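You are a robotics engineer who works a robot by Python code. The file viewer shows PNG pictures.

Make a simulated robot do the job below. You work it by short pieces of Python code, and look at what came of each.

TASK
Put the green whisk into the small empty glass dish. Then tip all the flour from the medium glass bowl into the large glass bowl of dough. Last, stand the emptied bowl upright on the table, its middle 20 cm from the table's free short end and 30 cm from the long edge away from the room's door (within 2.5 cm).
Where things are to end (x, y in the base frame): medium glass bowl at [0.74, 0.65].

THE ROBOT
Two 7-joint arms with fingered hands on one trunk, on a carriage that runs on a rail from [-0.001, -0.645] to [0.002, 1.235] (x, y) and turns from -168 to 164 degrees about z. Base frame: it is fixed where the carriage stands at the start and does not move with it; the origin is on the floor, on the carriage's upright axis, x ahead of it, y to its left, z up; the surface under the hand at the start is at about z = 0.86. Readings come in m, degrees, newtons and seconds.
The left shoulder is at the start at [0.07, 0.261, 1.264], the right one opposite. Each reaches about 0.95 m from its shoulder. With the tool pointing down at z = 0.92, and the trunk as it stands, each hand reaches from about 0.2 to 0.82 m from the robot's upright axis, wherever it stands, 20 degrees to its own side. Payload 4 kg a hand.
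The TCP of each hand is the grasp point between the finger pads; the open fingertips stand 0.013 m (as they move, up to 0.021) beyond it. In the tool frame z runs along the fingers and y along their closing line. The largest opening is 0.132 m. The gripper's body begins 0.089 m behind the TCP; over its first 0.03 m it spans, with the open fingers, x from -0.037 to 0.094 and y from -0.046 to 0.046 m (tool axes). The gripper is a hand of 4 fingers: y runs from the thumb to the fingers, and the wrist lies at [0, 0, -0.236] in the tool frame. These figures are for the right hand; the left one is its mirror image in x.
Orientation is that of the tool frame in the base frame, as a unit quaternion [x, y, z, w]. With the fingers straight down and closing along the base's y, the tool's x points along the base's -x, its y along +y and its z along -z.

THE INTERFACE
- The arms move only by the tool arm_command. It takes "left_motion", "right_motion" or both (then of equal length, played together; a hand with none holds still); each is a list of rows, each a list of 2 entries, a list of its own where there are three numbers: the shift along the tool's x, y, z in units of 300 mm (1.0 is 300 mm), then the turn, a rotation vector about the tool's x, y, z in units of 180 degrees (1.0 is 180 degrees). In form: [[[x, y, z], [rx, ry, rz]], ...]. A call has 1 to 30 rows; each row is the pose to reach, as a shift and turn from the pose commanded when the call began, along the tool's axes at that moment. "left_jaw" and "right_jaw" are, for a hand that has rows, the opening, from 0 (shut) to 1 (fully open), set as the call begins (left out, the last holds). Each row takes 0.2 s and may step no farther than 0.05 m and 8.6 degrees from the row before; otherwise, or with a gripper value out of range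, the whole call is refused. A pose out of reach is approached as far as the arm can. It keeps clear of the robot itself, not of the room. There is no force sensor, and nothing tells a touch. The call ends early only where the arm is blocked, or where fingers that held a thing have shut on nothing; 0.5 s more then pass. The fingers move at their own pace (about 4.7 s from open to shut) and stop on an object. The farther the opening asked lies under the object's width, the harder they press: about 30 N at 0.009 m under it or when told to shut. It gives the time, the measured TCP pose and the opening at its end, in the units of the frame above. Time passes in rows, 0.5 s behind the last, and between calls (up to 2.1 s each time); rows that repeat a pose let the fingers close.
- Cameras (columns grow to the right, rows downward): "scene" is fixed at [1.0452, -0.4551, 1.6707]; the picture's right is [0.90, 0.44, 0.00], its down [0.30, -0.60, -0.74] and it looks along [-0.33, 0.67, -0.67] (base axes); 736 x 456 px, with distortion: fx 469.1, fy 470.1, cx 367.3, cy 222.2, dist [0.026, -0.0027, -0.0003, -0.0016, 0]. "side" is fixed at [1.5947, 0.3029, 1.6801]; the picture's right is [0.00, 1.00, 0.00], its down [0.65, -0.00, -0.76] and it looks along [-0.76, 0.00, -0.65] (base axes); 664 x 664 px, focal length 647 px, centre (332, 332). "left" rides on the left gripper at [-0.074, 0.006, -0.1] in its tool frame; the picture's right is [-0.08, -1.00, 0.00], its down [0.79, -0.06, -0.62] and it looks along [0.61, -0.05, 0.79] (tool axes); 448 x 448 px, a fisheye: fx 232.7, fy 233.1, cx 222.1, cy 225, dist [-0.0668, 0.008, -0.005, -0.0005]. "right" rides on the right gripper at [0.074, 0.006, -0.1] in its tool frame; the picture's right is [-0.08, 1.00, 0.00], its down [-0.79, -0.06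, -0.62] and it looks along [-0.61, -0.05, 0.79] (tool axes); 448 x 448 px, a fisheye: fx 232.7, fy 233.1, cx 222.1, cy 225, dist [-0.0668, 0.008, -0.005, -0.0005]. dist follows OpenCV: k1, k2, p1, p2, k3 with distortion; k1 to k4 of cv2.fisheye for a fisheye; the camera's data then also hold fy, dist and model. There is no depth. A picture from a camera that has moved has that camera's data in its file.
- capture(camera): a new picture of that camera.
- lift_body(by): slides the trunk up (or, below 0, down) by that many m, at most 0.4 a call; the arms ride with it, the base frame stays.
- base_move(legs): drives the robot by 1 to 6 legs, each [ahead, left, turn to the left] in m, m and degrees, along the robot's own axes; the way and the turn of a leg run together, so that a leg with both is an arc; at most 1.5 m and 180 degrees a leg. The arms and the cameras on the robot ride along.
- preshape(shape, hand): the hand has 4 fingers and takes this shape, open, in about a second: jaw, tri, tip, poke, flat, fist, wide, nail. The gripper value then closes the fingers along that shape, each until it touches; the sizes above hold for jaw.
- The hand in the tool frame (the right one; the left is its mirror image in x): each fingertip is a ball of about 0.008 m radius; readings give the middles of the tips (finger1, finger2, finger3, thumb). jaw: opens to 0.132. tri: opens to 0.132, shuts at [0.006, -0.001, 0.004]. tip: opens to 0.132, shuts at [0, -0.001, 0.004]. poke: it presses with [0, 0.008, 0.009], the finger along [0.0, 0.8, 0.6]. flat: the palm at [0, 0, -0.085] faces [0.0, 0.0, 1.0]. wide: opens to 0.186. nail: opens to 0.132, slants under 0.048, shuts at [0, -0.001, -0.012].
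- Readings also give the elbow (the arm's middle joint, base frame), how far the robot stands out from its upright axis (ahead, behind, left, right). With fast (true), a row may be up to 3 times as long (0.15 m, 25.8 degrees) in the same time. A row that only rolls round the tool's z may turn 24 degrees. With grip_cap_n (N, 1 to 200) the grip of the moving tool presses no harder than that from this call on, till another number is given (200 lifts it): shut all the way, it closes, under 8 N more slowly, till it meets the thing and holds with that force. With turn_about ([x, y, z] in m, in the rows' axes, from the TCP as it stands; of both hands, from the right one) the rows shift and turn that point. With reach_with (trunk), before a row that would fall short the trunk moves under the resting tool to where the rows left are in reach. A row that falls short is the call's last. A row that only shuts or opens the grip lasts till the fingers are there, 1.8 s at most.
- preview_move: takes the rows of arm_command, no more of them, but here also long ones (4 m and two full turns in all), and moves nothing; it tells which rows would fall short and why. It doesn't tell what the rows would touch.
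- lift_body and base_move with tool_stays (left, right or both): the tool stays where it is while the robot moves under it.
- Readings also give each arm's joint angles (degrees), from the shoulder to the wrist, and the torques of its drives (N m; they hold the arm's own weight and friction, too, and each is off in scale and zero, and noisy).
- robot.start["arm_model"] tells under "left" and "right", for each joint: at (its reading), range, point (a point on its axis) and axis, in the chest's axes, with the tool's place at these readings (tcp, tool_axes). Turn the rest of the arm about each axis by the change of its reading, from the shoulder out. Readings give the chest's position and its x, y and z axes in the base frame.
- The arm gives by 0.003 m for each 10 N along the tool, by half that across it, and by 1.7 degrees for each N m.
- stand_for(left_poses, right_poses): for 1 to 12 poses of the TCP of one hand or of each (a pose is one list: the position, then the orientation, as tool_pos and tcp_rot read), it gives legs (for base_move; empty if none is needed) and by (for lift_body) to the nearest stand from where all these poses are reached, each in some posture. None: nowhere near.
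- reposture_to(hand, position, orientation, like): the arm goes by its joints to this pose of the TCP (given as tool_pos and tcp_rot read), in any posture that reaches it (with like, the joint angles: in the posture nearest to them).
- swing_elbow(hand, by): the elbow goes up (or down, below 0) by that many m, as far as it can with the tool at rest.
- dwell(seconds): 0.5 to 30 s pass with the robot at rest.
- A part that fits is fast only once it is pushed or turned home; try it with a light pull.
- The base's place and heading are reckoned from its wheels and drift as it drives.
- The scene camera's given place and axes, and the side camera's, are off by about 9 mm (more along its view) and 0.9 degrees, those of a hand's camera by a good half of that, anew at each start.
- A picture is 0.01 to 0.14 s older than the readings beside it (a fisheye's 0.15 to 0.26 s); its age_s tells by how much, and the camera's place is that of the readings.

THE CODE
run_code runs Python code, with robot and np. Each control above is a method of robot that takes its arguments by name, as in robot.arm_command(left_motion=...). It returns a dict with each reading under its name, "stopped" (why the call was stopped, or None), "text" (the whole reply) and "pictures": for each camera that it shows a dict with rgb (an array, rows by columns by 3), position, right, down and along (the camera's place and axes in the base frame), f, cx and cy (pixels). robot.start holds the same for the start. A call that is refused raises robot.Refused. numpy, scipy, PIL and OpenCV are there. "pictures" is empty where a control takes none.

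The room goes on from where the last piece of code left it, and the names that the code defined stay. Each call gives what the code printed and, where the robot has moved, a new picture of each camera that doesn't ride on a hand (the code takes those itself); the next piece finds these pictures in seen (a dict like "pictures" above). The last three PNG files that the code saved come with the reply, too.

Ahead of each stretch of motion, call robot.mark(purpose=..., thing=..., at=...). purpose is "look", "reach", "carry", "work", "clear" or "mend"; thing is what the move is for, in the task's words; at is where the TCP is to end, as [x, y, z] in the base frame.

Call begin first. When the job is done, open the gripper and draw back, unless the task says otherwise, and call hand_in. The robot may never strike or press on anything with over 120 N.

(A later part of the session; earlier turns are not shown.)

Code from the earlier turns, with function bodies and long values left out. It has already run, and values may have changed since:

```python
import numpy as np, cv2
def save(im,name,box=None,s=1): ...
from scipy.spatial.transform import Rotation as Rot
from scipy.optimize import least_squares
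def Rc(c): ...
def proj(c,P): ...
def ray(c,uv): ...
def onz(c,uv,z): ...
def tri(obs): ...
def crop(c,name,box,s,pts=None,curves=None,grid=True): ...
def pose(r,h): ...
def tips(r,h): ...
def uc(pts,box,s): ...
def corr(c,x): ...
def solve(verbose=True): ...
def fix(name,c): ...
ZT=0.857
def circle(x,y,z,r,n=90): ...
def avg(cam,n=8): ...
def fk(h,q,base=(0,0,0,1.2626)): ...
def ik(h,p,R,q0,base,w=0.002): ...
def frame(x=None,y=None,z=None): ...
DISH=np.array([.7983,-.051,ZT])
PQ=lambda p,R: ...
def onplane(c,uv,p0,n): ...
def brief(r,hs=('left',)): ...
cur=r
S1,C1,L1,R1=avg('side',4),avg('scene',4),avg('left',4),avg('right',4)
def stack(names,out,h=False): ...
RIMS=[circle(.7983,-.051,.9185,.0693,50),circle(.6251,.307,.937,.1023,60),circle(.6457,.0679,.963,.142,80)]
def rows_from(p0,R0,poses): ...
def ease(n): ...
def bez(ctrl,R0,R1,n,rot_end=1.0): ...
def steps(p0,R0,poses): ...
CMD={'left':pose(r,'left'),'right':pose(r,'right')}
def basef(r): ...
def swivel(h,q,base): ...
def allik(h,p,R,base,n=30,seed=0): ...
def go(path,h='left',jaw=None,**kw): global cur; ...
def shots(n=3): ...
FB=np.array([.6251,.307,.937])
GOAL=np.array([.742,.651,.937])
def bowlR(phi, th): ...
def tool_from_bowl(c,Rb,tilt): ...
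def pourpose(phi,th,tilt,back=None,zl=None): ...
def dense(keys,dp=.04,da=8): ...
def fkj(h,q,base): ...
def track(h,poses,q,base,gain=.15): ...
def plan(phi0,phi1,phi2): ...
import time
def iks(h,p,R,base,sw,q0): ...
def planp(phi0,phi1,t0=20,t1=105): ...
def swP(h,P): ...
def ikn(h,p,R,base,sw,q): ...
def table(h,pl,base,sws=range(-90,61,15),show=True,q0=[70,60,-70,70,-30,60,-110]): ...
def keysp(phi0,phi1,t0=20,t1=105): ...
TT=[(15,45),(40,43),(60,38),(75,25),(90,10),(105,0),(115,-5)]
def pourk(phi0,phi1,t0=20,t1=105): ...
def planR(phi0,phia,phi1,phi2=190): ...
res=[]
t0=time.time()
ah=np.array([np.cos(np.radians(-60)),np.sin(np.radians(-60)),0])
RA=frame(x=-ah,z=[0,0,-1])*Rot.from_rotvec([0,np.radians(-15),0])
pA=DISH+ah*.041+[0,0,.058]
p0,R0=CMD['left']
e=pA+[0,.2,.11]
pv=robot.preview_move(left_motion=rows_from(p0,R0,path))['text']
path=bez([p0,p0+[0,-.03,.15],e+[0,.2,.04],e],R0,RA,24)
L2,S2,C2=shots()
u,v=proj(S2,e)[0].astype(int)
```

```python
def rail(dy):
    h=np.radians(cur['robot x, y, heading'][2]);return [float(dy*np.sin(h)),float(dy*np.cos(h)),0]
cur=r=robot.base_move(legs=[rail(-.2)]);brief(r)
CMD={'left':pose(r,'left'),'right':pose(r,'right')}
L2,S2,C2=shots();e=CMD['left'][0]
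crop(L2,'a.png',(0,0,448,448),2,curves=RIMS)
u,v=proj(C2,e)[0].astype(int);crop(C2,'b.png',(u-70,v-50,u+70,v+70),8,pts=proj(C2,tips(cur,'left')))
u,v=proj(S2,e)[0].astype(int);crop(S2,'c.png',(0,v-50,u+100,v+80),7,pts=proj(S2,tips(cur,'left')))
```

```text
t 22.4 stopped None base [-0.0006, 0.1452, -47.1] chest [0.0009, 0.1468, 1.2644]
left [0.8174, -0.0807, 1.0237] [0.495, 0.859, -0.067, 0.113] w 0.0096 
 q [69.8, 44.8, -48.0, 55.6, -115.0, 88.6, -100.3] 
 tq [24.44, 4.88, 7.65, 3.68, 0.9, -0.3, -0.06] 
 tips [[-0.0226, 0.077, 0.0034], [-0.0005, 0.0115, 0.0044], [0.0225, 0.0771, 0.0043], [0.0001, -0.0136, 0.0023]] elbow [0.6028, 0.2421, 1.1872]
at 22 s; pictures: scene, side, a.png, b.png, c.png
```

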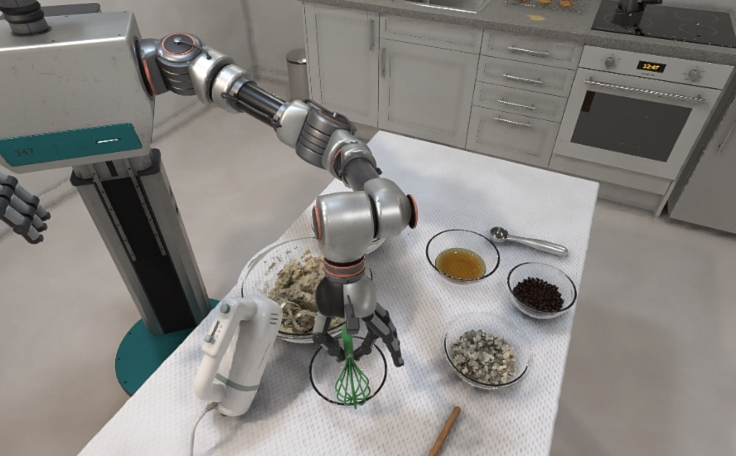

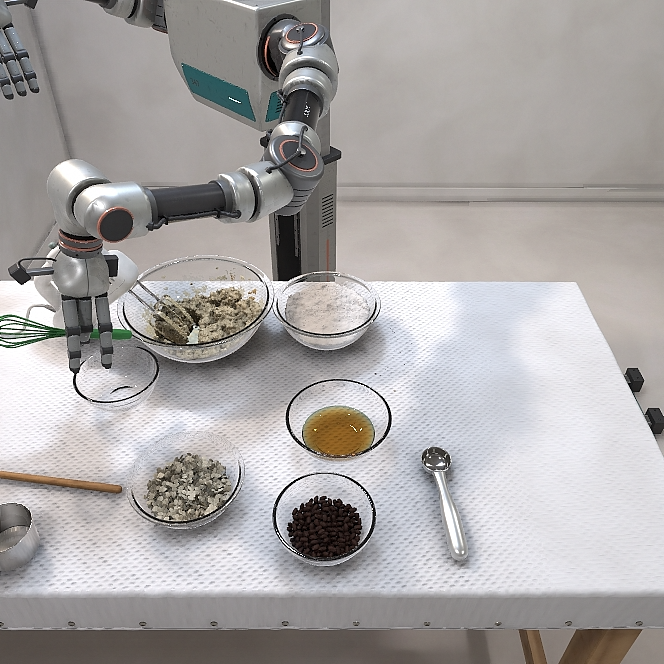

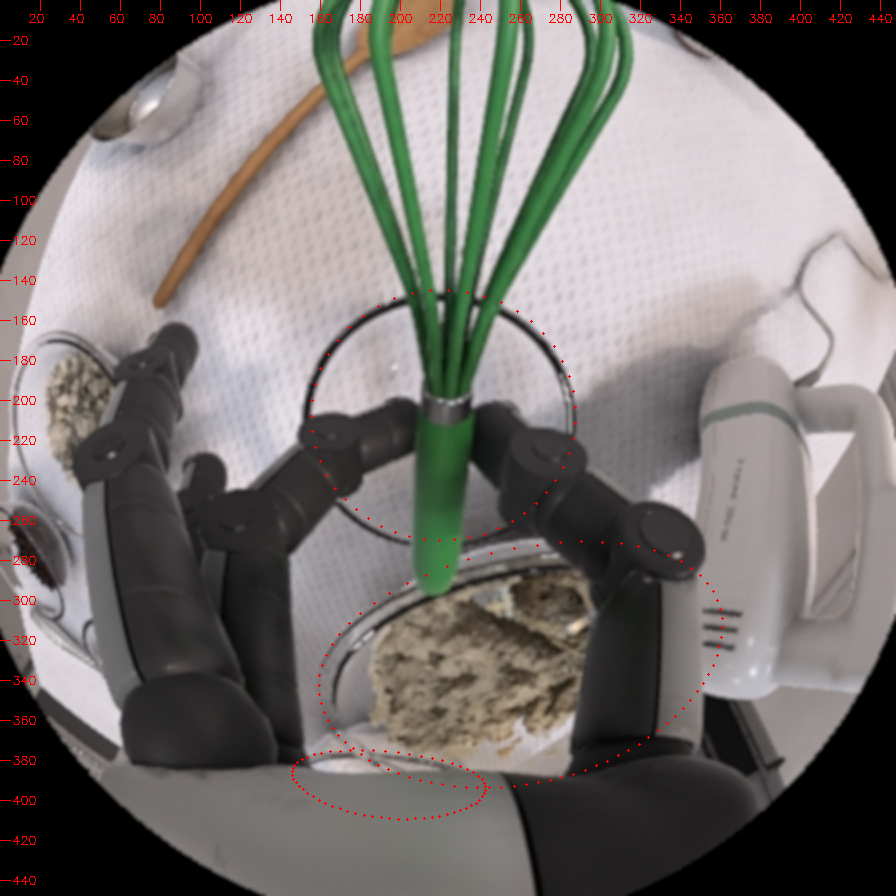

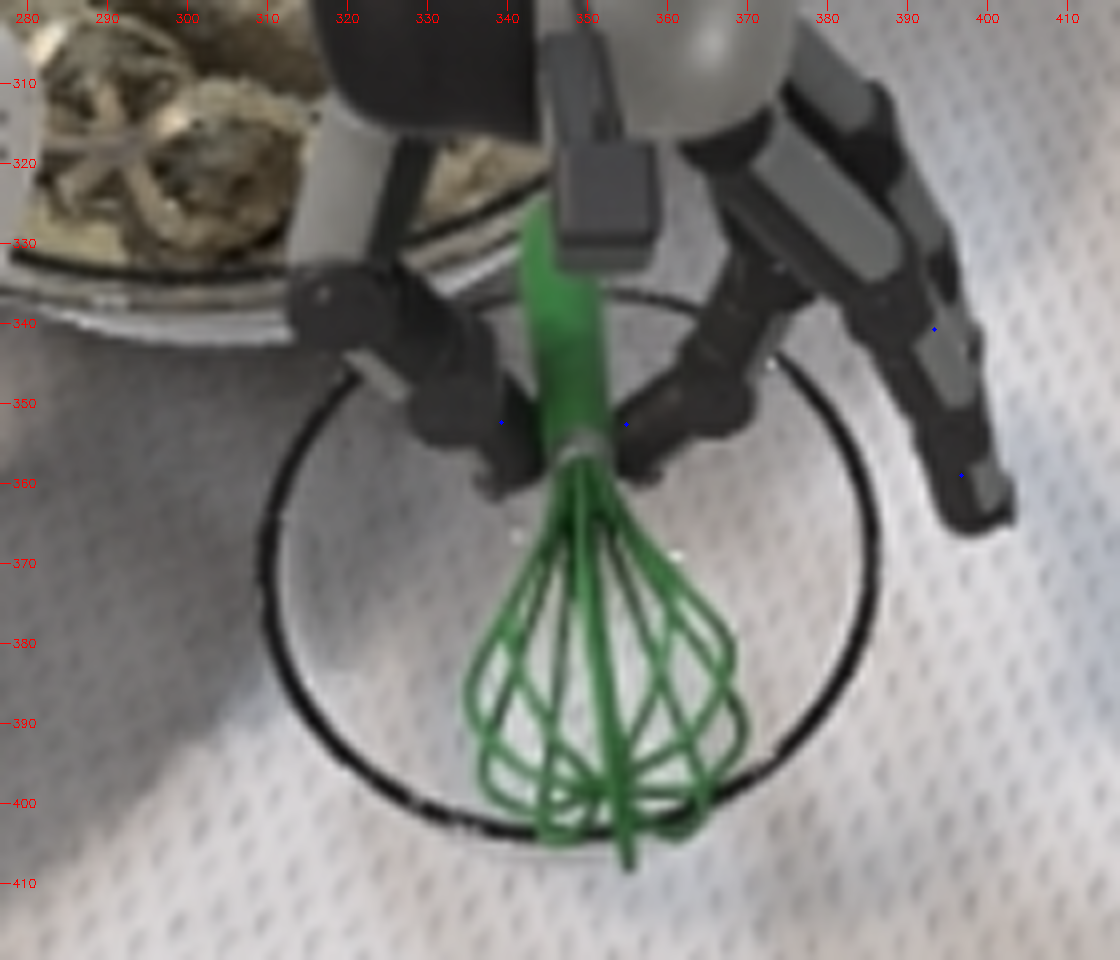

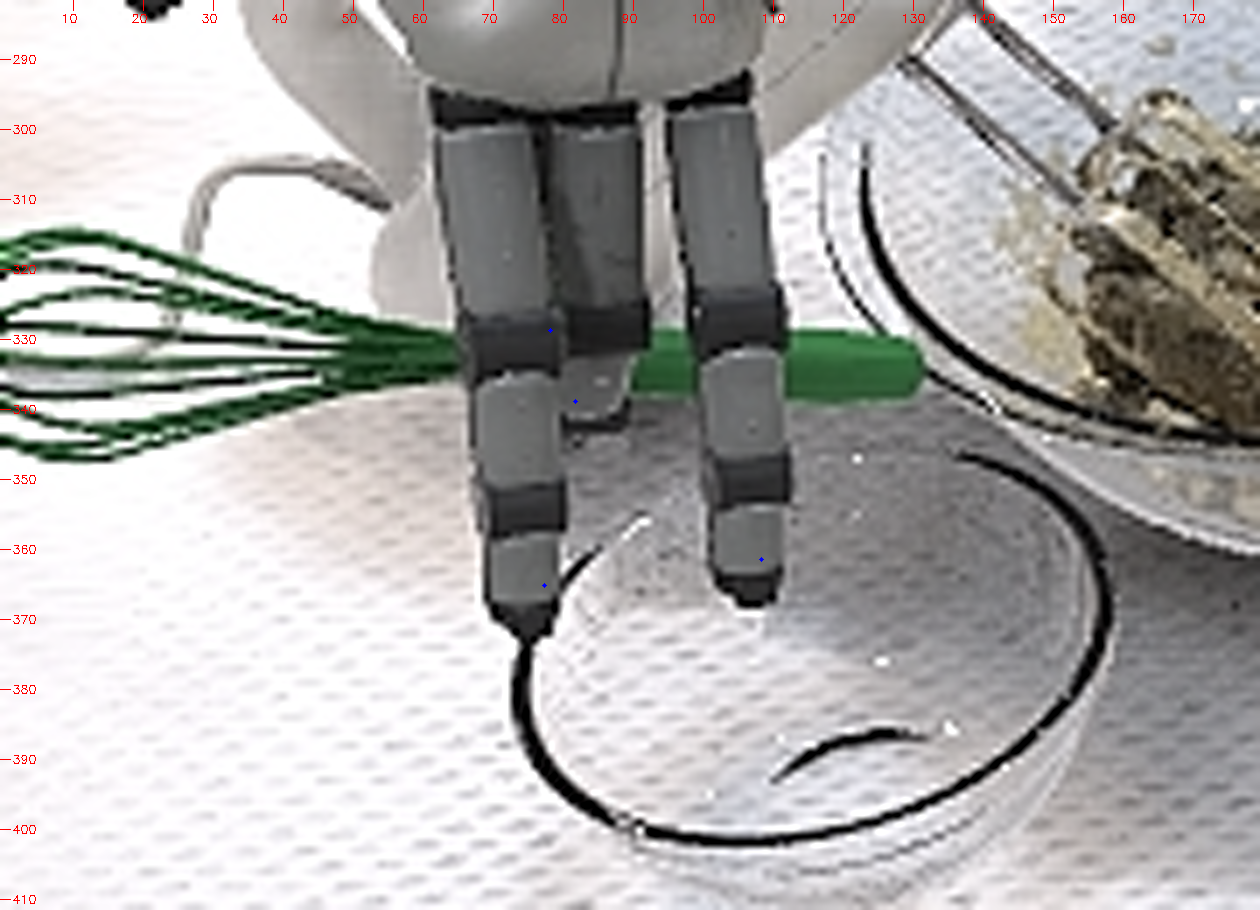

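```python
p,R=pose(cur,'left')
ring=onz(L2,[(222,147.5),(180,160),(157,192),(154,210),(267,166),(284,200),(180,262),(200,270),(250,268)],.9185)
s=least_squares(lambda q:np.hypot(*(ring[:,:2]-q[:2]).T)-q[2],[.8,-.05,.07]);print(s.x)
yv=R.apply([0,1,0])
bt=onplane(L2,(217,294),p,yv)[0];fe=onplane(L2,(223.5,203),p,yv)[0]
print('hand cam',R.inv().apply(bt-p),R.inv().apply(fe-p))
off=np.array([.002,-.004,0])
bS_=onplane(S2,(131,334.3),p+off,yv)[0];mS=onplane(S2,(10,331),p+off,yv)[0];print('side',R.inv().apply(bS_-p-off),R.inv().apply(mS-p-off))
print(tri([(S2,(131,334.3)),(C2,(346.5,326))]), np.degrees(np.arcsin((mS-bS_)[2]/np.linalg.norm(mS-bS_))))
```

```text
[ 0.79684588 -0.0464588   0.07029156]
hand cam [ 0.08706588 -0.          0.01115692] [ 0.02014659 -0.          0.04697796]
side [0.08535113 0.         0.0139343 ] [-0.0959035  0.        -0.017154 ]
(array([ 0.7802702 , -0.01611027,  0.98884811]), [array([ 0.1, -0.2]), array([0.1, 0.2])]) 24.827520909485965
at 22 s; pictures: none, as the robot has not moved
```

```python
D2=np.array([.7968,-.047,ZT]);RA=frame(x=-ah,z=[0,0,-1])*Rot.from_rotvec([0,np.radians(-19),0])
pA=D2+ah*.040+RA.apply([0,.003,0])+[0,0,.058]
robot.mark(purpose='carry',thing='green whisk',at=list(map(float,pA)))
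p0,R0=CMD['left'];mid=pA+ah*.012+[0,0,.032]
path=bez([p0,mid+[0,0,.04],mid],R0,RA,6)
print(robot.preview_move(left_motion=rows_from(p0,R0,path+[(pA,RA)]))['text'])
r=go(path,jaw=0,grip_cap_n=2.5)
L2,S2,C2=shots()
crop(L2,'a.png',(0,0,448,448),2,curves=[circle(*D2[:2],.9185,.0693)])
crop(C2,'b.png',(280,310,420,440),7,pts=proj(C2,tips(cur,'left')))
crop(S2,'c.png',(0,310,180,430),7,pts=proj(S2,tips(cur,'left')))
```

```text
every row is in reach
left fingertips at the last pose, as now bent (base frame): [[0.898, -0.062, 0.919], [0.831, -0.076, 0.911], [0.876, -0.025, 0.904], [0.809, -0.088, 0.913]]
steps (np.float64(0.0171), np.float64(0.85)) err mm [ 1.1 -1.8 -0.9] deg [0.1 0.2 0.2]
t 24.0 stopped None base [-0.0005, 0.1452, -47.1] chest [0.0008, 0.1463, 1.2644]
left [0.8265, -0.0923, 0.9461] [0.492, 0.855, -0.082, 0.141] w 0.01 
 q [62.5, 43.9, -47.9, 53.4, -114.8, 76.7, -102.2] 
 tq [23.33, 6.21, 7.37, 4.36, 0.87, -0.45, 0.05] 
 tips [[-0.0222, 0.0921, -0.004], [0.0002, 0.013, 0.0048], [0.0226, 0.0924, -0.0047], [-0.0003, -0.0149, 0.0026]] elbow [0.5952, 0.2426, 1.153]
["left joints allow a turn about the tool's z of: [70.0, -290.0]"]
at 24 s; pictures: scene, side, a.png, b.png, c.png
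```

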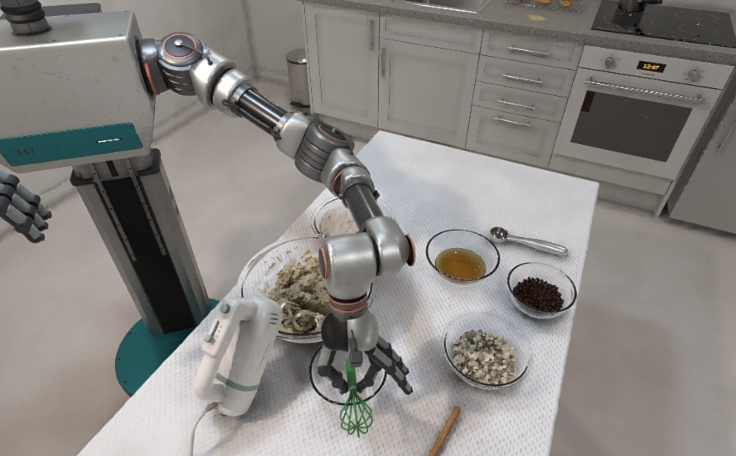

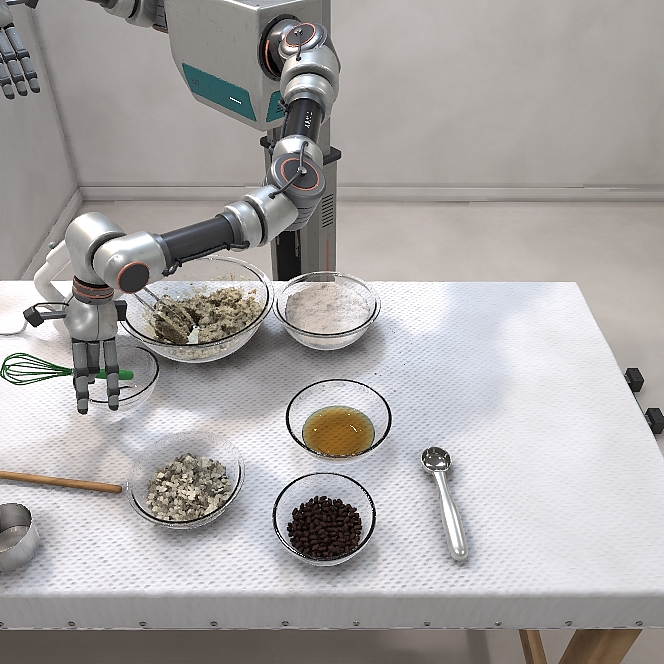

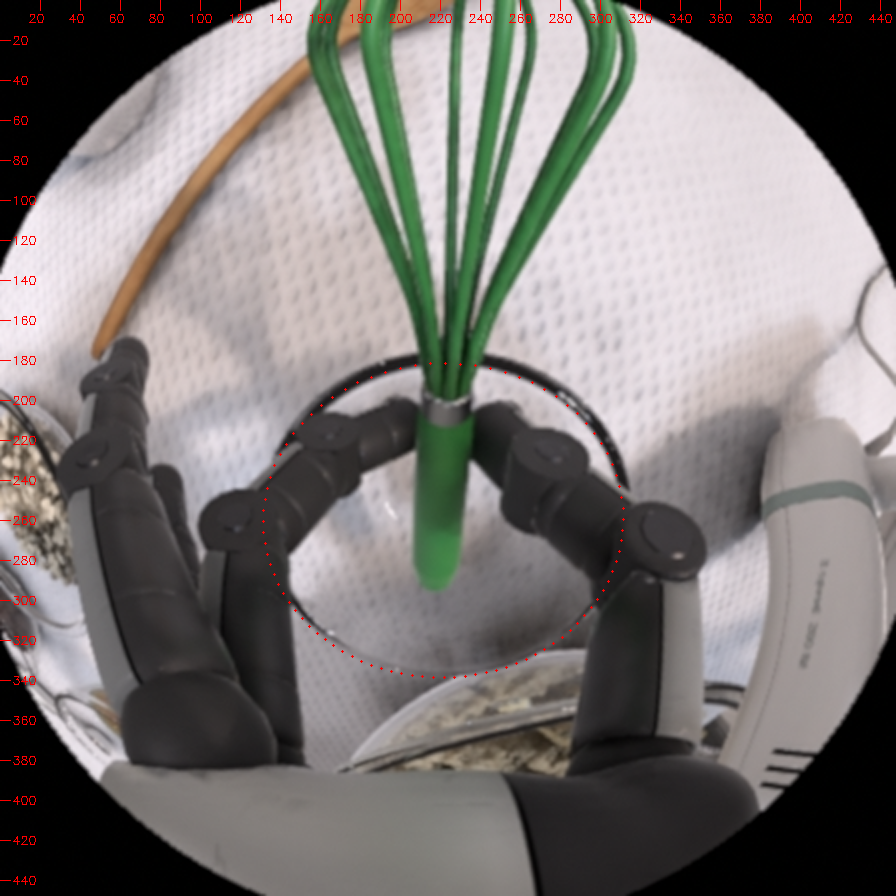

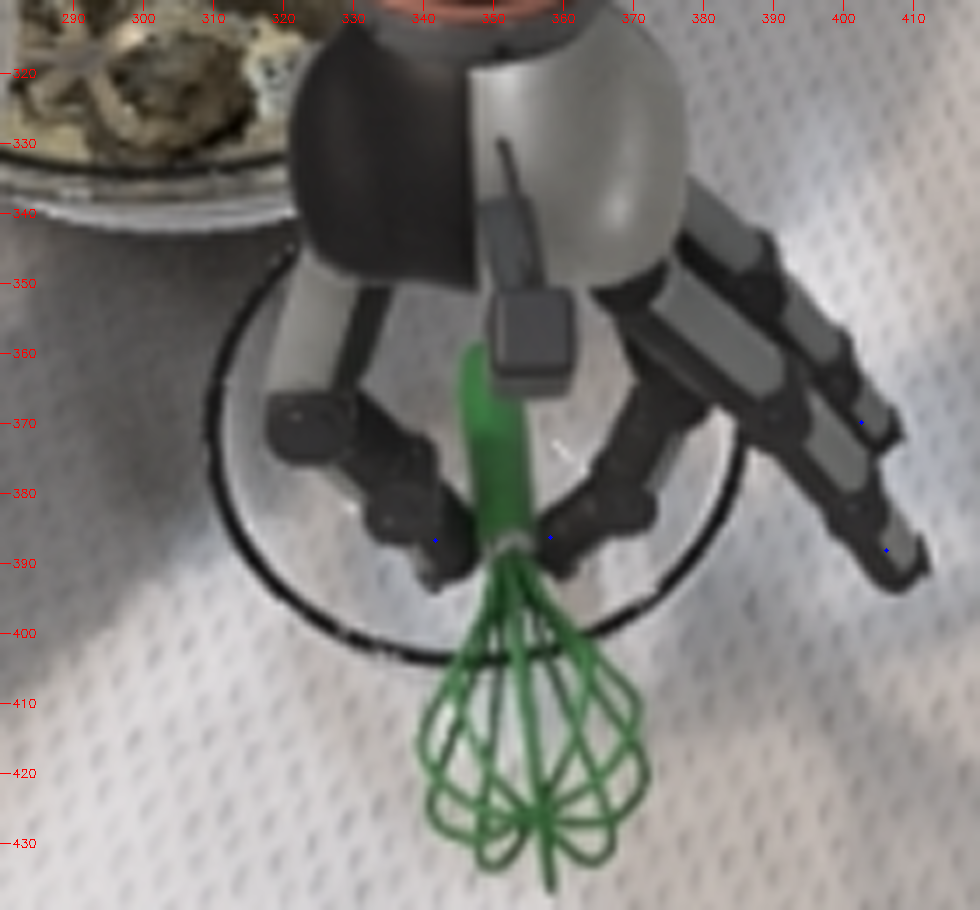

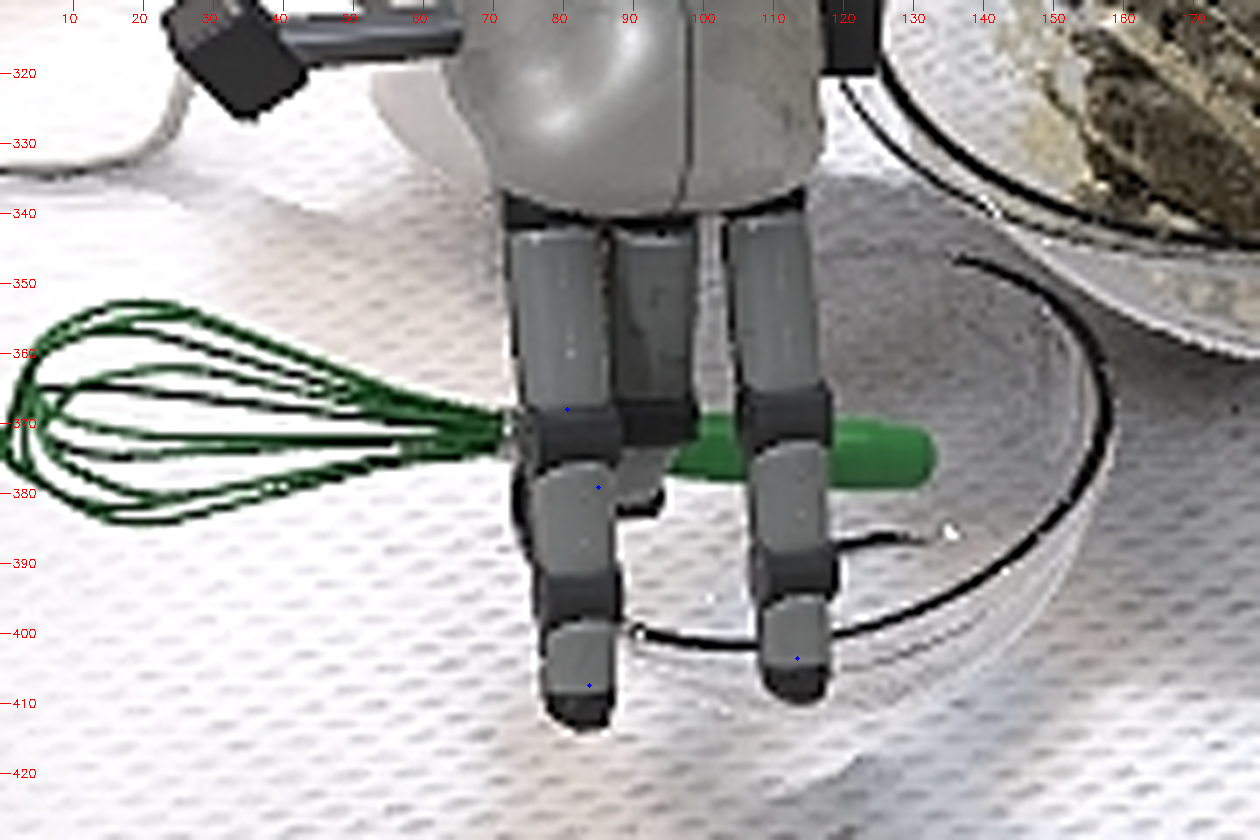

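```python
print(tri([(S2,(132.5,375)),(C2,(349,360))]),tri([(S2,(3,369)),(C2,(356.5,426))]))
pA2=pA-RA.apply([0,.005,0])+[0,0,-.0005]
p0,R0=CMD['left']
r=go(bez([p0,pA2],R0,RA,4))
robot.mark(purpose='clear',thing='green whisk',at=list(map(float,pA2)))
r=go([(pA2,RA)],jaw=.028/.132)
L2,S2,C2=shots()
crop(L2,'a.png',(0,0,448,448),2,curves=[circle(*D2[:2],.9185,.0693)])
crop(C2,'b.png',(280,310,420,440),7,pts=proj(C2,tips(cur,'left')))
crop(S2,'c.png',(0,310,180,430),7,pts=proj(S2,tips(cur,'left')))
```

```text
(array([ 0.78889537, -0.02776627,  0.9040473 ]), [array([ 0.2, -0.3]), array([0.2, 0.3])]) (array([ 0.88457145, -0.17969779,  1.00976114]), [array([ 0.8, -1. ]), array([0.6, 1.3])])
steps (np.float64(0.011), np.float64(0.0)) err mm [-0.5  0.5  0.2] deg [0.1 0.2 0.2]
t 25.2 stopped None base [-0.0005, 0.1452, -47.1] chest [0.0008, 0.1465, 1.2644]
left [0.8146, -0.0821, 0.9147] [0.492, 0.855, -0.082, 0.141] w 0.01 
 q [58.5, 45.3, -48.2, 56.3, -114.3, 73.7, -100.9] 
 tq [23.93, 6.29, 8.08, 3.93, 1.02, -0.45, -0.06] 
 tips [[-0.0222, 0.0921, -0.004], [0.0002, 0.013, 0.0048], [0.0226, 0.0924, -0.0047], [-0.0003, -0.0149, 0.0026]] elbow [0.589, 0.2609, 1.1352]
["left joints allow a turn about the tool's z of: [70.0, -290.0]"]
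steps (np.float64(0.0), np.float64(0.0)) err mm [ 0.5 -0.6 -0.2] deg [0.1 0.2 0.2]
t 26.5 stopped None base [-0.0005, 0.1452, -47.1] chest [0.0008, 0.1463, 1.2644]
left [0.8156, -0.0832, 0.9143] [0.492, 0.855, -0.082, 0.141] w 0.0259 
 q [58.5, 45.2, -48.2, 56.2, -114.3, 73.7, -100.9] 
 tq [21.84, 7.01, 7.62, 4.06, 0.84, -0.42, 0.0] 
 tips [[-0.0231, 0.1016, -0.0113], [0.0004, 0.0215, 0.0051], [0.0229, 0.1003, -0.0111], [0.0002, -0.0235, 0.0036]] elbow [0.5888, 0.2547, 1.1348]
["left joints allow a turn about the tool's z of: [70.0, -290.0]"]
at 27 s; pictures: scene, side, a.png, b.png, c.png
```

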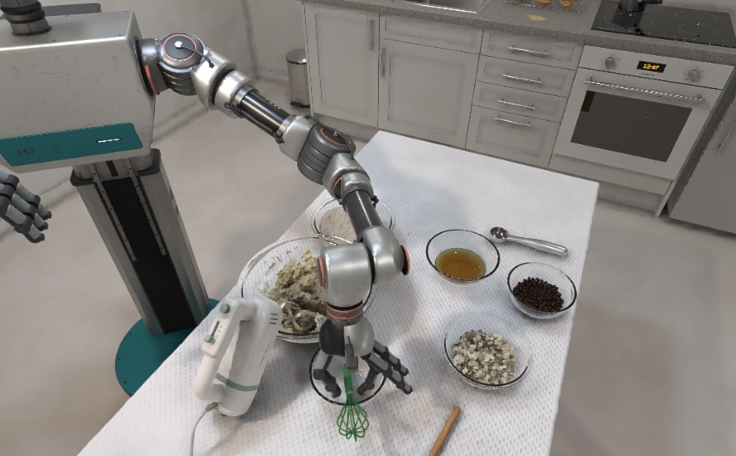

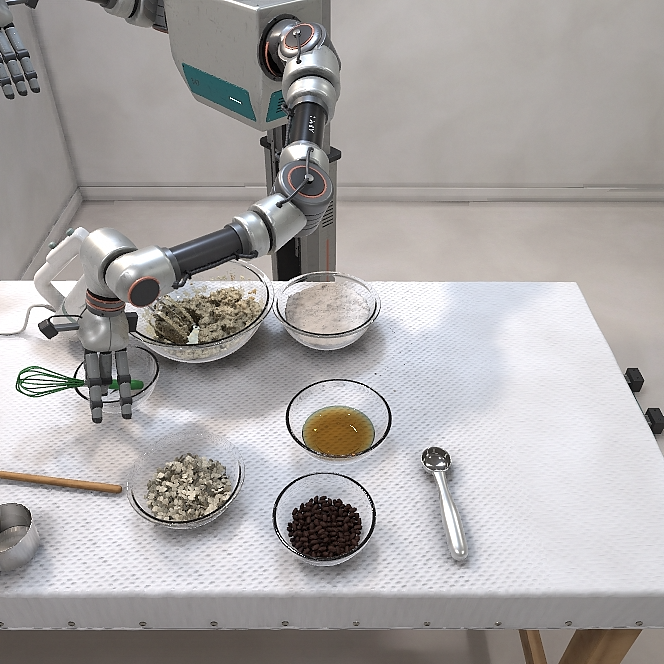

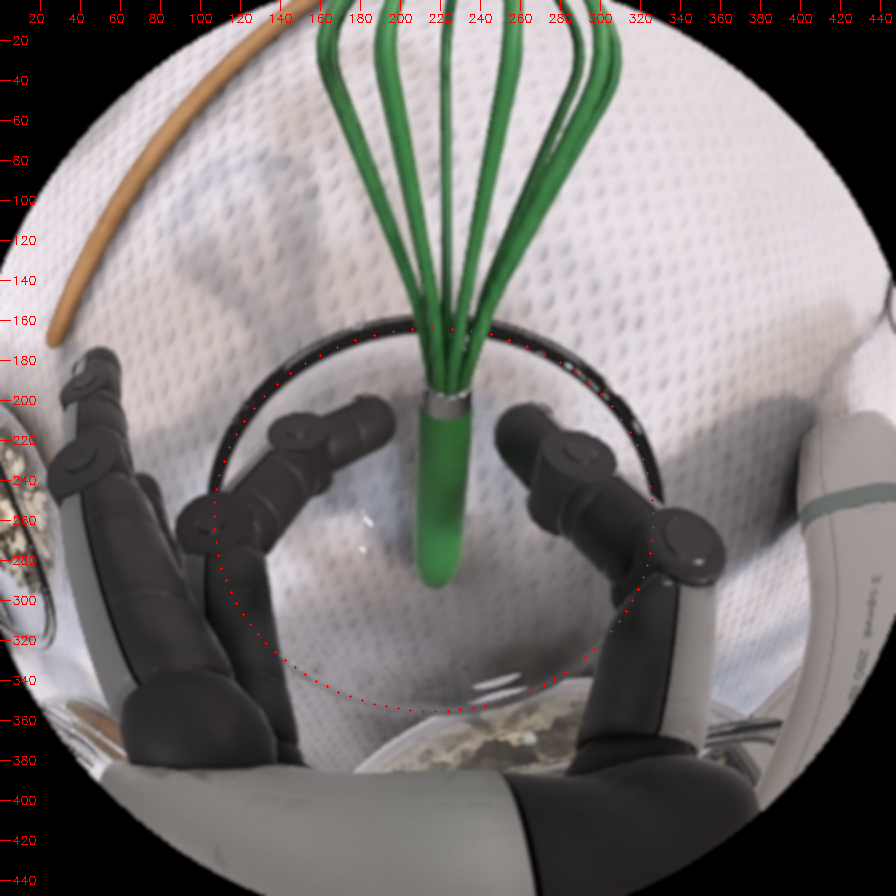

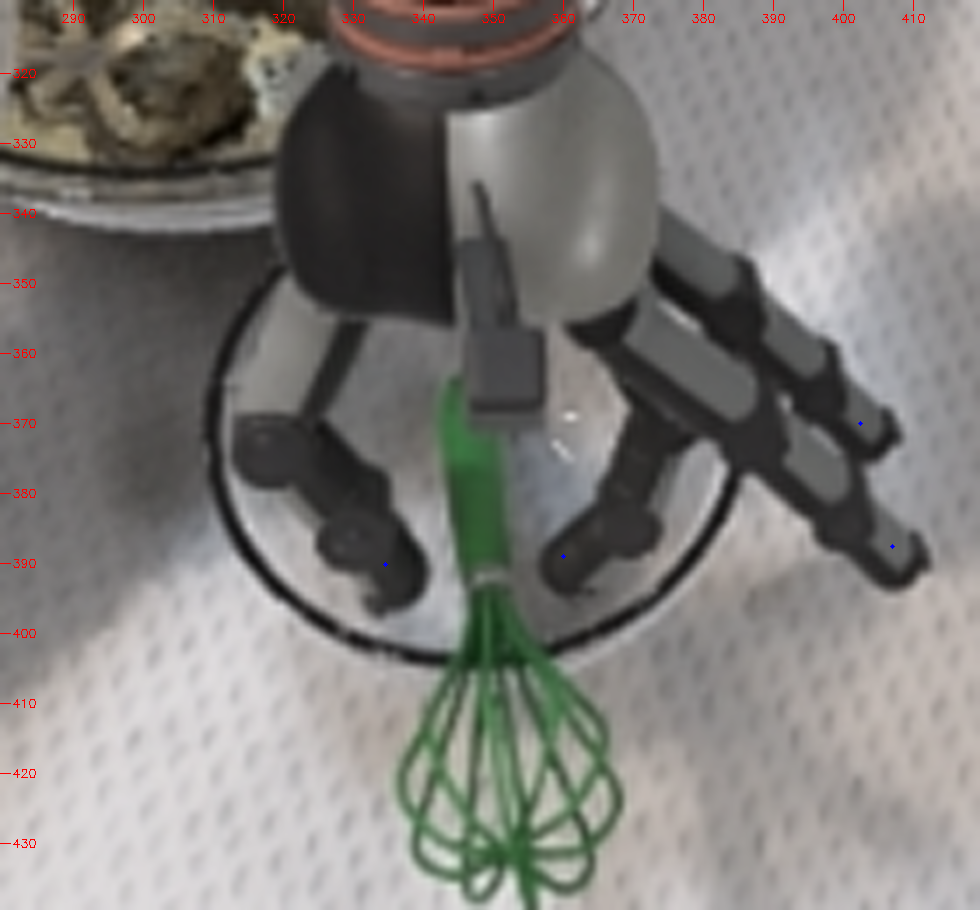

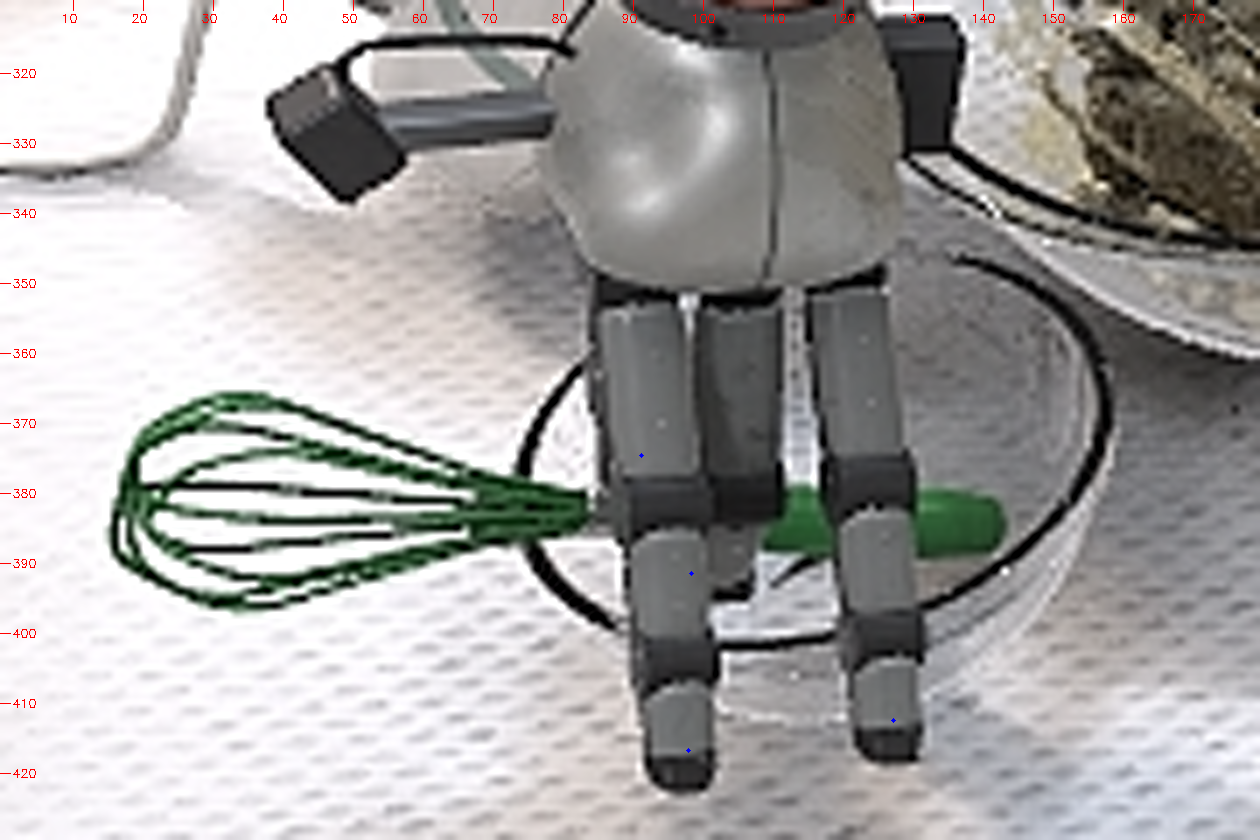

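```python
p0,R0=CMD['left'];park=np.array([.66,.13,1.22]);Rp=frame(x=-ah,z=[0,0,-1])
robot.mark(purpose='clear',thing='green whisk',at=list(map(float,park)))
path=bez([p0,p0+[0,0,.13],p0+[-.02,.04,.25],park],R0,Rp,14)
pv=robot.preview_move(left_motion=rows_from(p0,R0,path))['text'];print(pv,steps(p0,R0,path))
if 'short' not in pv:
    r=go(path)
    L2,S2,C2=shots()
    crop(L2,'a.png',(40,0,400,300),3,curves=RIMS)
    crop(C2,'b.png',(280,310,420,450),6)
    crop(S2,'c.png',(0,310,180,430),6)
```

```text
every row is in reach
left fingertips at the last pose, as now bent (base frame): [[0.76, 0.16, 1.233], [0.679, 0.14, 1.216], [0.736, 0.199, 1.232], [0.64, 0.117, 1.217]] (np.float64(0.0416), np.float64(1.82))
steps (np.float64(0.0416), np.float64(1.82)) err mm [-1.2 -0.8  1.9] deg [-0.2 -0.3  0.1]
t 29.8 stopped None base [-0.0006, 0.1452, -47.1] chest [0.0004, 0.1467, 1.2643]
left [0.6588, 0.1292, 1.2219] [0.499, 0.866, 0.0, 0.003] w 0.0264 
 q [109.8, 73.8, -83.3, 93.0, -82.7, 115.0, -81.6] 
 tq [14.24, -6.3, 8.72, -0.74, 0.66, -0.1, 0.05] 
 tips [[-0.0231, 0.1016, -0.0113], [0.0004, 0.0215, 0.0051], [0.0223, 0.1019, -0.0122], [0.0002, -0.0235, 0.0036]] elbow [0.5772, 0.4173, 1.3118]
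["left joints allow a turn about the tool's z of: [90.0, -250.0]"]
at 30 s; pictures: scene, side, a.png, b.png, c.png
```

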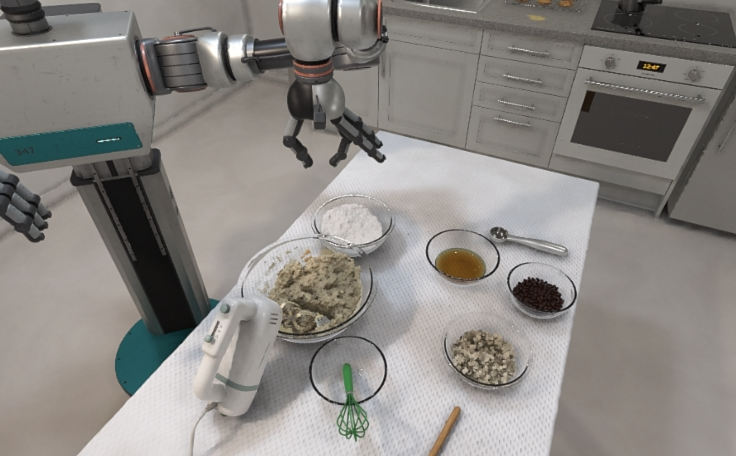

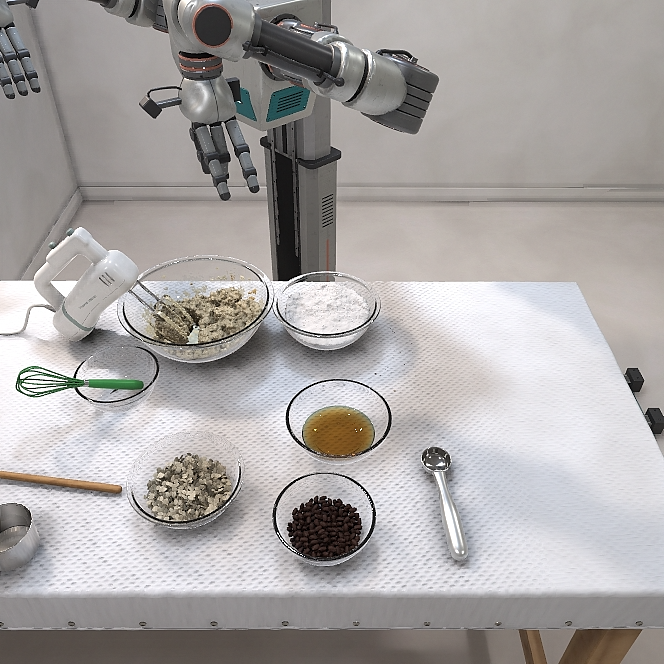

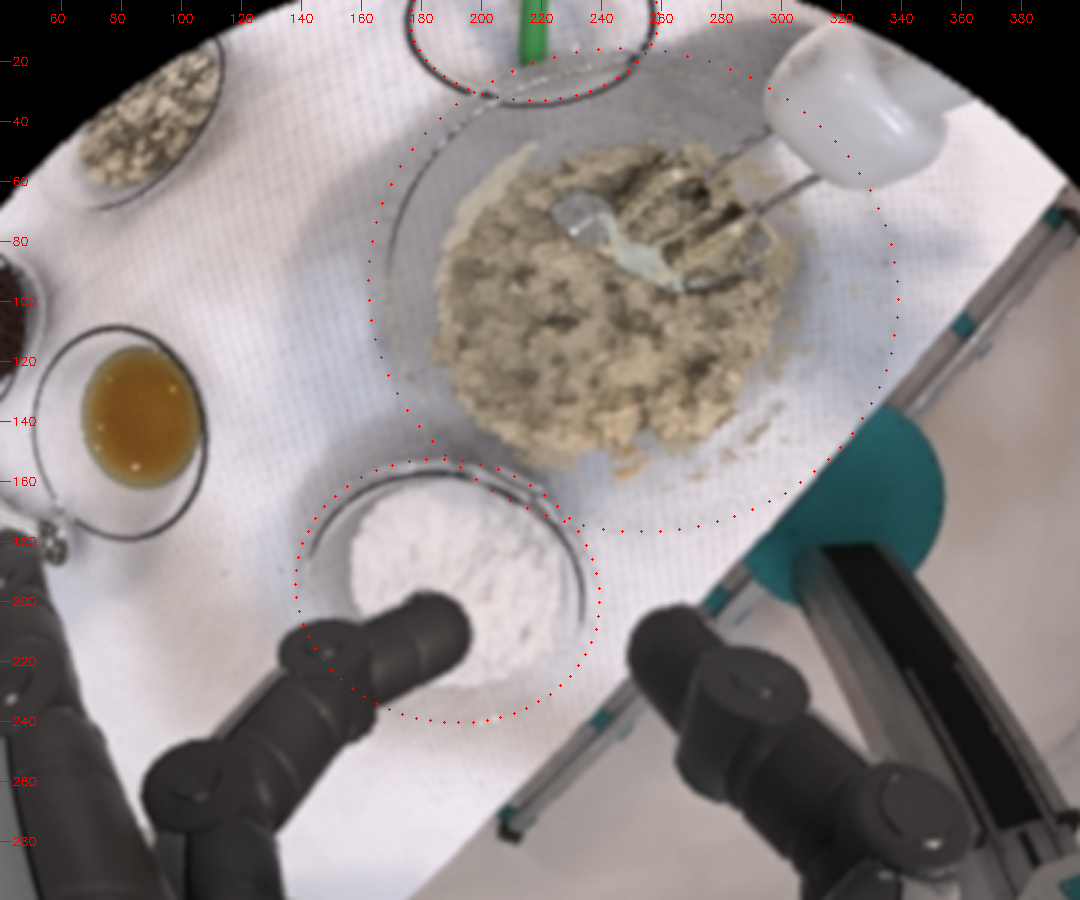

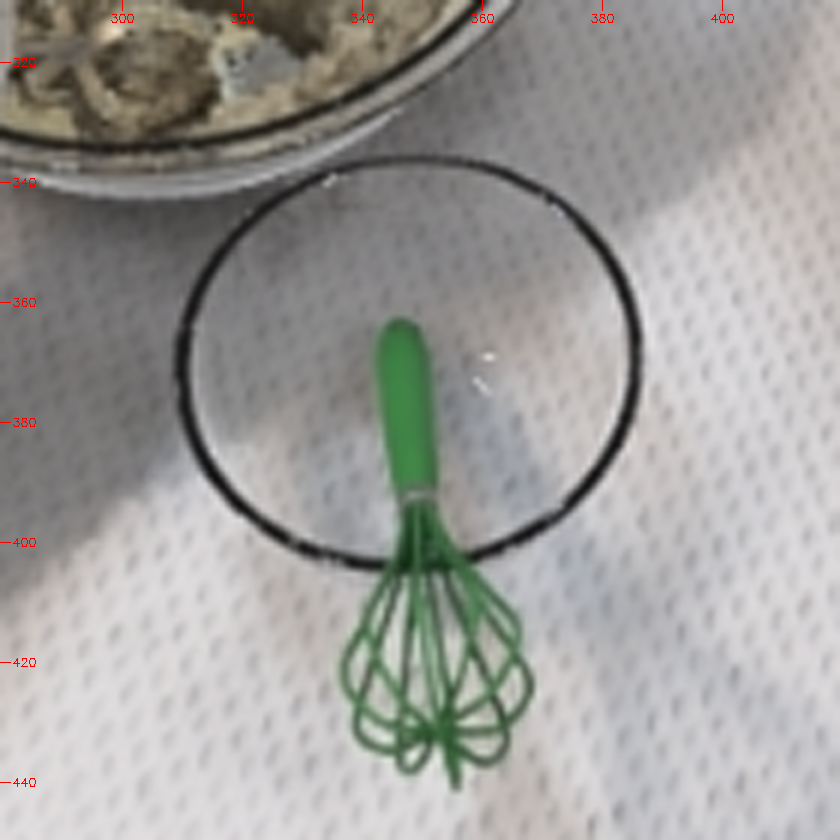

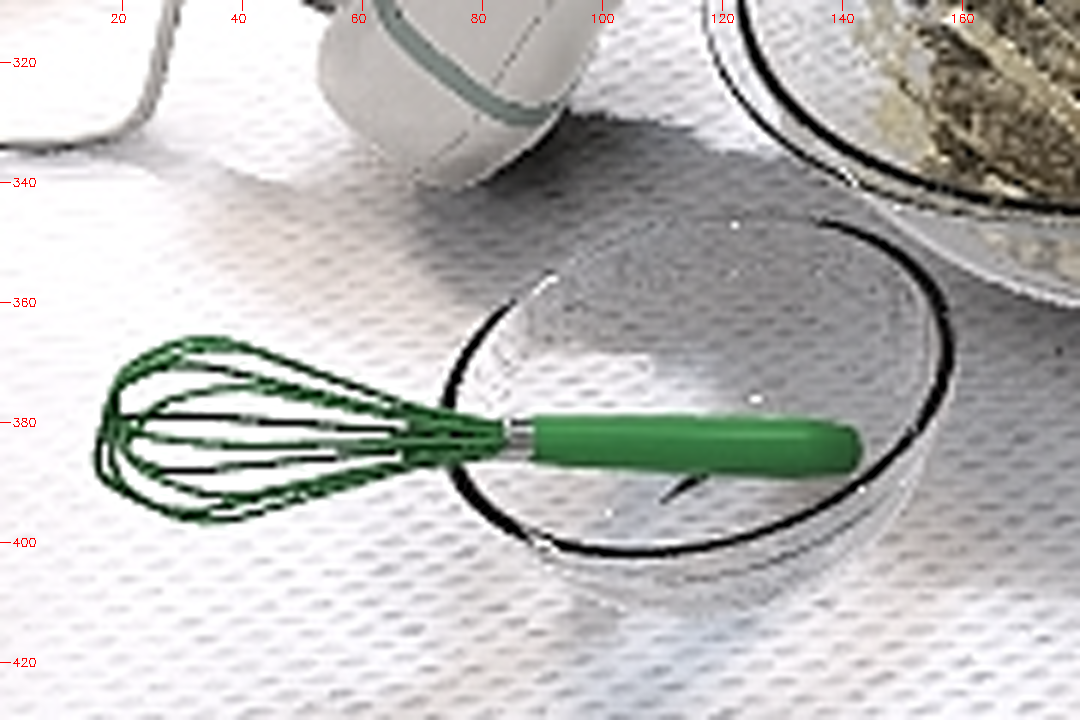

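```python
g=cv2.GaussianBlur(L1['rgb'].astype(float),(0,0),.7)
crop(dict(L1,rgb=np.clip((L1['rgb'].astype(float)-140)*3.5,0,255)),'a.png',(178,80,305,200),8,curves=[circle(*FB[:2],.897,.0755),circle(*FB[:2],.917,.0855),np.array([FB+[.102*np.cos(a),.102*np.sin(a),0] for a in np.radians(np.r_[88:93,119:122,150,178:183])])])
res=[]
for ph in [(120,110,40,190),(130,115,40,185),(110,100,35,190)]:
    pl=planR(*ph);im=int(np.argmax([R.apply([0,0,1])[2] for p,R in pl]))
    for y in [.5,.56,.62,.68]:
        for hd in [-20,-10,0]:
                base=(0,y,hd,1.2646);q=np.array(cur['right_joint angles']);tp,Rm,_,_=fkj('right',q,base)
                o=track('right',dense([(tp,Rot.from_matrix(Rm)),pl[0]])+pl,q,base,gain=.08)[-len(pl):]
                res.append((round(min(a[2] for a in o))-1000*max(a[1] for a in o),int(np.argmin([a[2] for a in o])),im,ph,y,hd,np.round(o[2][0]),np.round(o[im][0]),np.round(o[-1][0]),round(min(a[3][3][2] for a in o),2),round(max(a[0][5] for a in o))))
res.sort(key=lambda a:-a[0])
for a in res[:20]: print(round(a[0]),*a[1:])
```

```text
21 5 31 (130, 115, 40, 185) 0.68 0 [  98.   34. -124.  104. -125.   83.  130.] [ 38.  62. -56.  50.  43.  85.  50.] [  90.   15. -113.   90. -136.   60.   92.] 1.12 94
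20 5 31 (130, 115, 40, 185) 0.62 0 [  97.   24. -124.  100. -121.   84.  135.] [ 33.  68. -57.  70.  48.  78.  37.] [  90.    6. -112.   83. -134.   61.   92.] 1.13 95
19 5 31 (130, 115, 40, 185) 0.56 0 [  97.   15. -123.   95. -117.   86.  137.] [ 24.  67. -47.  82.  47.  70.  30.] [  89.   -2. -112.   74. -131.   62.   91.] 1.12 96
19 5 30 (120, 110, 40, 190) 0.62 -10 [  94.    7. -121.   81. -114.   85.  130.] [ 39.  42. -34.  52.  13.  73.  57.] [  88.   -2. -110.   74. -131.   53.   78.] 1.05 96
18 5 30 (120, 110, 40, 190) 0.68 0 [  97.   29. -124.   95. -119.   85.  134.] [ 37.  62. -54.  50.  42.  85.  51.] [  90.   18. -113.   92. -137.   56.   87.] 1.12 97
17 5 30 (120, 110, 40, 190) 0.62 0 [  97.   20. -124.   91. -114.   86.  138.] [ 32.  67. -55.  70.  47.  78.  38.] [  90.   10. -112.   85. -134.   58.   88.] 1.13 98
17 65 31 (130, 115, 40, 185) 0.62 -10 [  96.   12. -121.   91. -120.   82.  128.] [ 39.  42. -37.  52.  15.  73.  56.] [  88.   -6. -111.   72. -131.   57.   83.] 1.06 92
16 5 30 (120, 110, 40, 190) 0.56 0 [  96.   11. -123.   86. -110.   88.  139.] [ 23.  66. -44.  82.  45.  69.  31.] [  89.    1. -112.   77. -132.   58.   87.] 1.12 99
16 5 29 (110, 100, 35, 190) 0.68 0 [  96.   24. -124.   86. -112.   87.  137.] [ 30.  64. -46.  59.  43.  78.  44.] [  91.   18. -113.   92. -137.   56.   87.] 1.12 99
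15 5 30 (120, 110, 40, 190) 0.5 0 [  94.    3. -122.   79. -107.   89.  139.] [ 11.  53. -20.  89.  28.  55.  36.] [  87.   -8. -111.   67. -129.   58.   85.] 1.04 100
15 5 29 (110, 100, 35, 190) 0.62 0 [  95.   16. -124.   82. -108.   88.  140.] [ 23.  67. -44.  76.  48.  72.  32.] [  90.   10. -112.   85. -134.   57.   88.] 1.12 100
15 14 29 (110, 100, 35, 190) 0.62 -10 [  93.    3. -120.   70. -109.   88.  132.] [ 33.  39. -23.  58.   7.  66.  56.] [  87.   -2. -110.   74. -131.   53.   78.] 1.03 99
13 5 29 (110, 100, 35, 190) 0.56 0 [  94.    8. -123.   76. -105.   90.  141.] [ 11.  60. -25.  86.  39.  60.  30.] [  89.    1. -112.   77. -132.   58.   87.] 1.08 102
12 65 31 (130, 115, 40, 185) 0.5 0 [  96.    7. -122.   89. -113.   87.  138.] [ 11.  55. -22.  89.  30.  56.  34.] [  87.  -11. -111.   63. -128.   61.   88.] 1.05 98
12 5 29 (110, 100, 35, 190) 0.5 0 [  93.   -0. -122.   68. -102.   92.  140.] [ 7. 42. -7. 90. 13. 48. 42.] [  87.   -8. -111.   67. -129.   58.   85.] 0.99 103
12 64 30 (120, 110, 40, 190) 0.56 -10 [  93.   -1. -120.   75. -111.   86.  131.] [ 31.  38. -26.  65.   7.  63.  55.] [  86.  -11. -109.   65. -129.   54.   77.] 1.02 97
12 64 29 (110, 100, 35, 190) 0.56 -10 [  92.   -5. -120.   64. -106.   89.  132.] [ 27.  34. -16.  69.  -1.  57.  56.] [  86.  -11. -109.   65. -129.   54.   77.] 1.0 101
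9 65 31 (130, 115, 40, 185) 0.56 -10 [  95.    4. -120.   86. -117.   84.  129.] [ 31.  39. -28.  66.   9.  63.  54.] [  86.  -14. -110.   62. -129.   57.   81.] 1.02 94
3 64 30 (120, 110, 40, 190) 0.5 -10 [  92.   -9. -120.   68. -108.   88.  131.] [ 26.  31. -18.  74.  -3.  56.  56.] [  84.  -20. -109.   53. -127.   54.   74.] 0.99 99
3 64 29 (110, 100, 35, 190) 0.5 -10 [  90.  -13. -120.   55. -104.   91.  131.] [ 23.  26. -10.  77. -11.  51.  58.] [  84.  -20. -109.   53. -127.   54.   74.] 0.97 102
at 30 s; pictures: a.png
```

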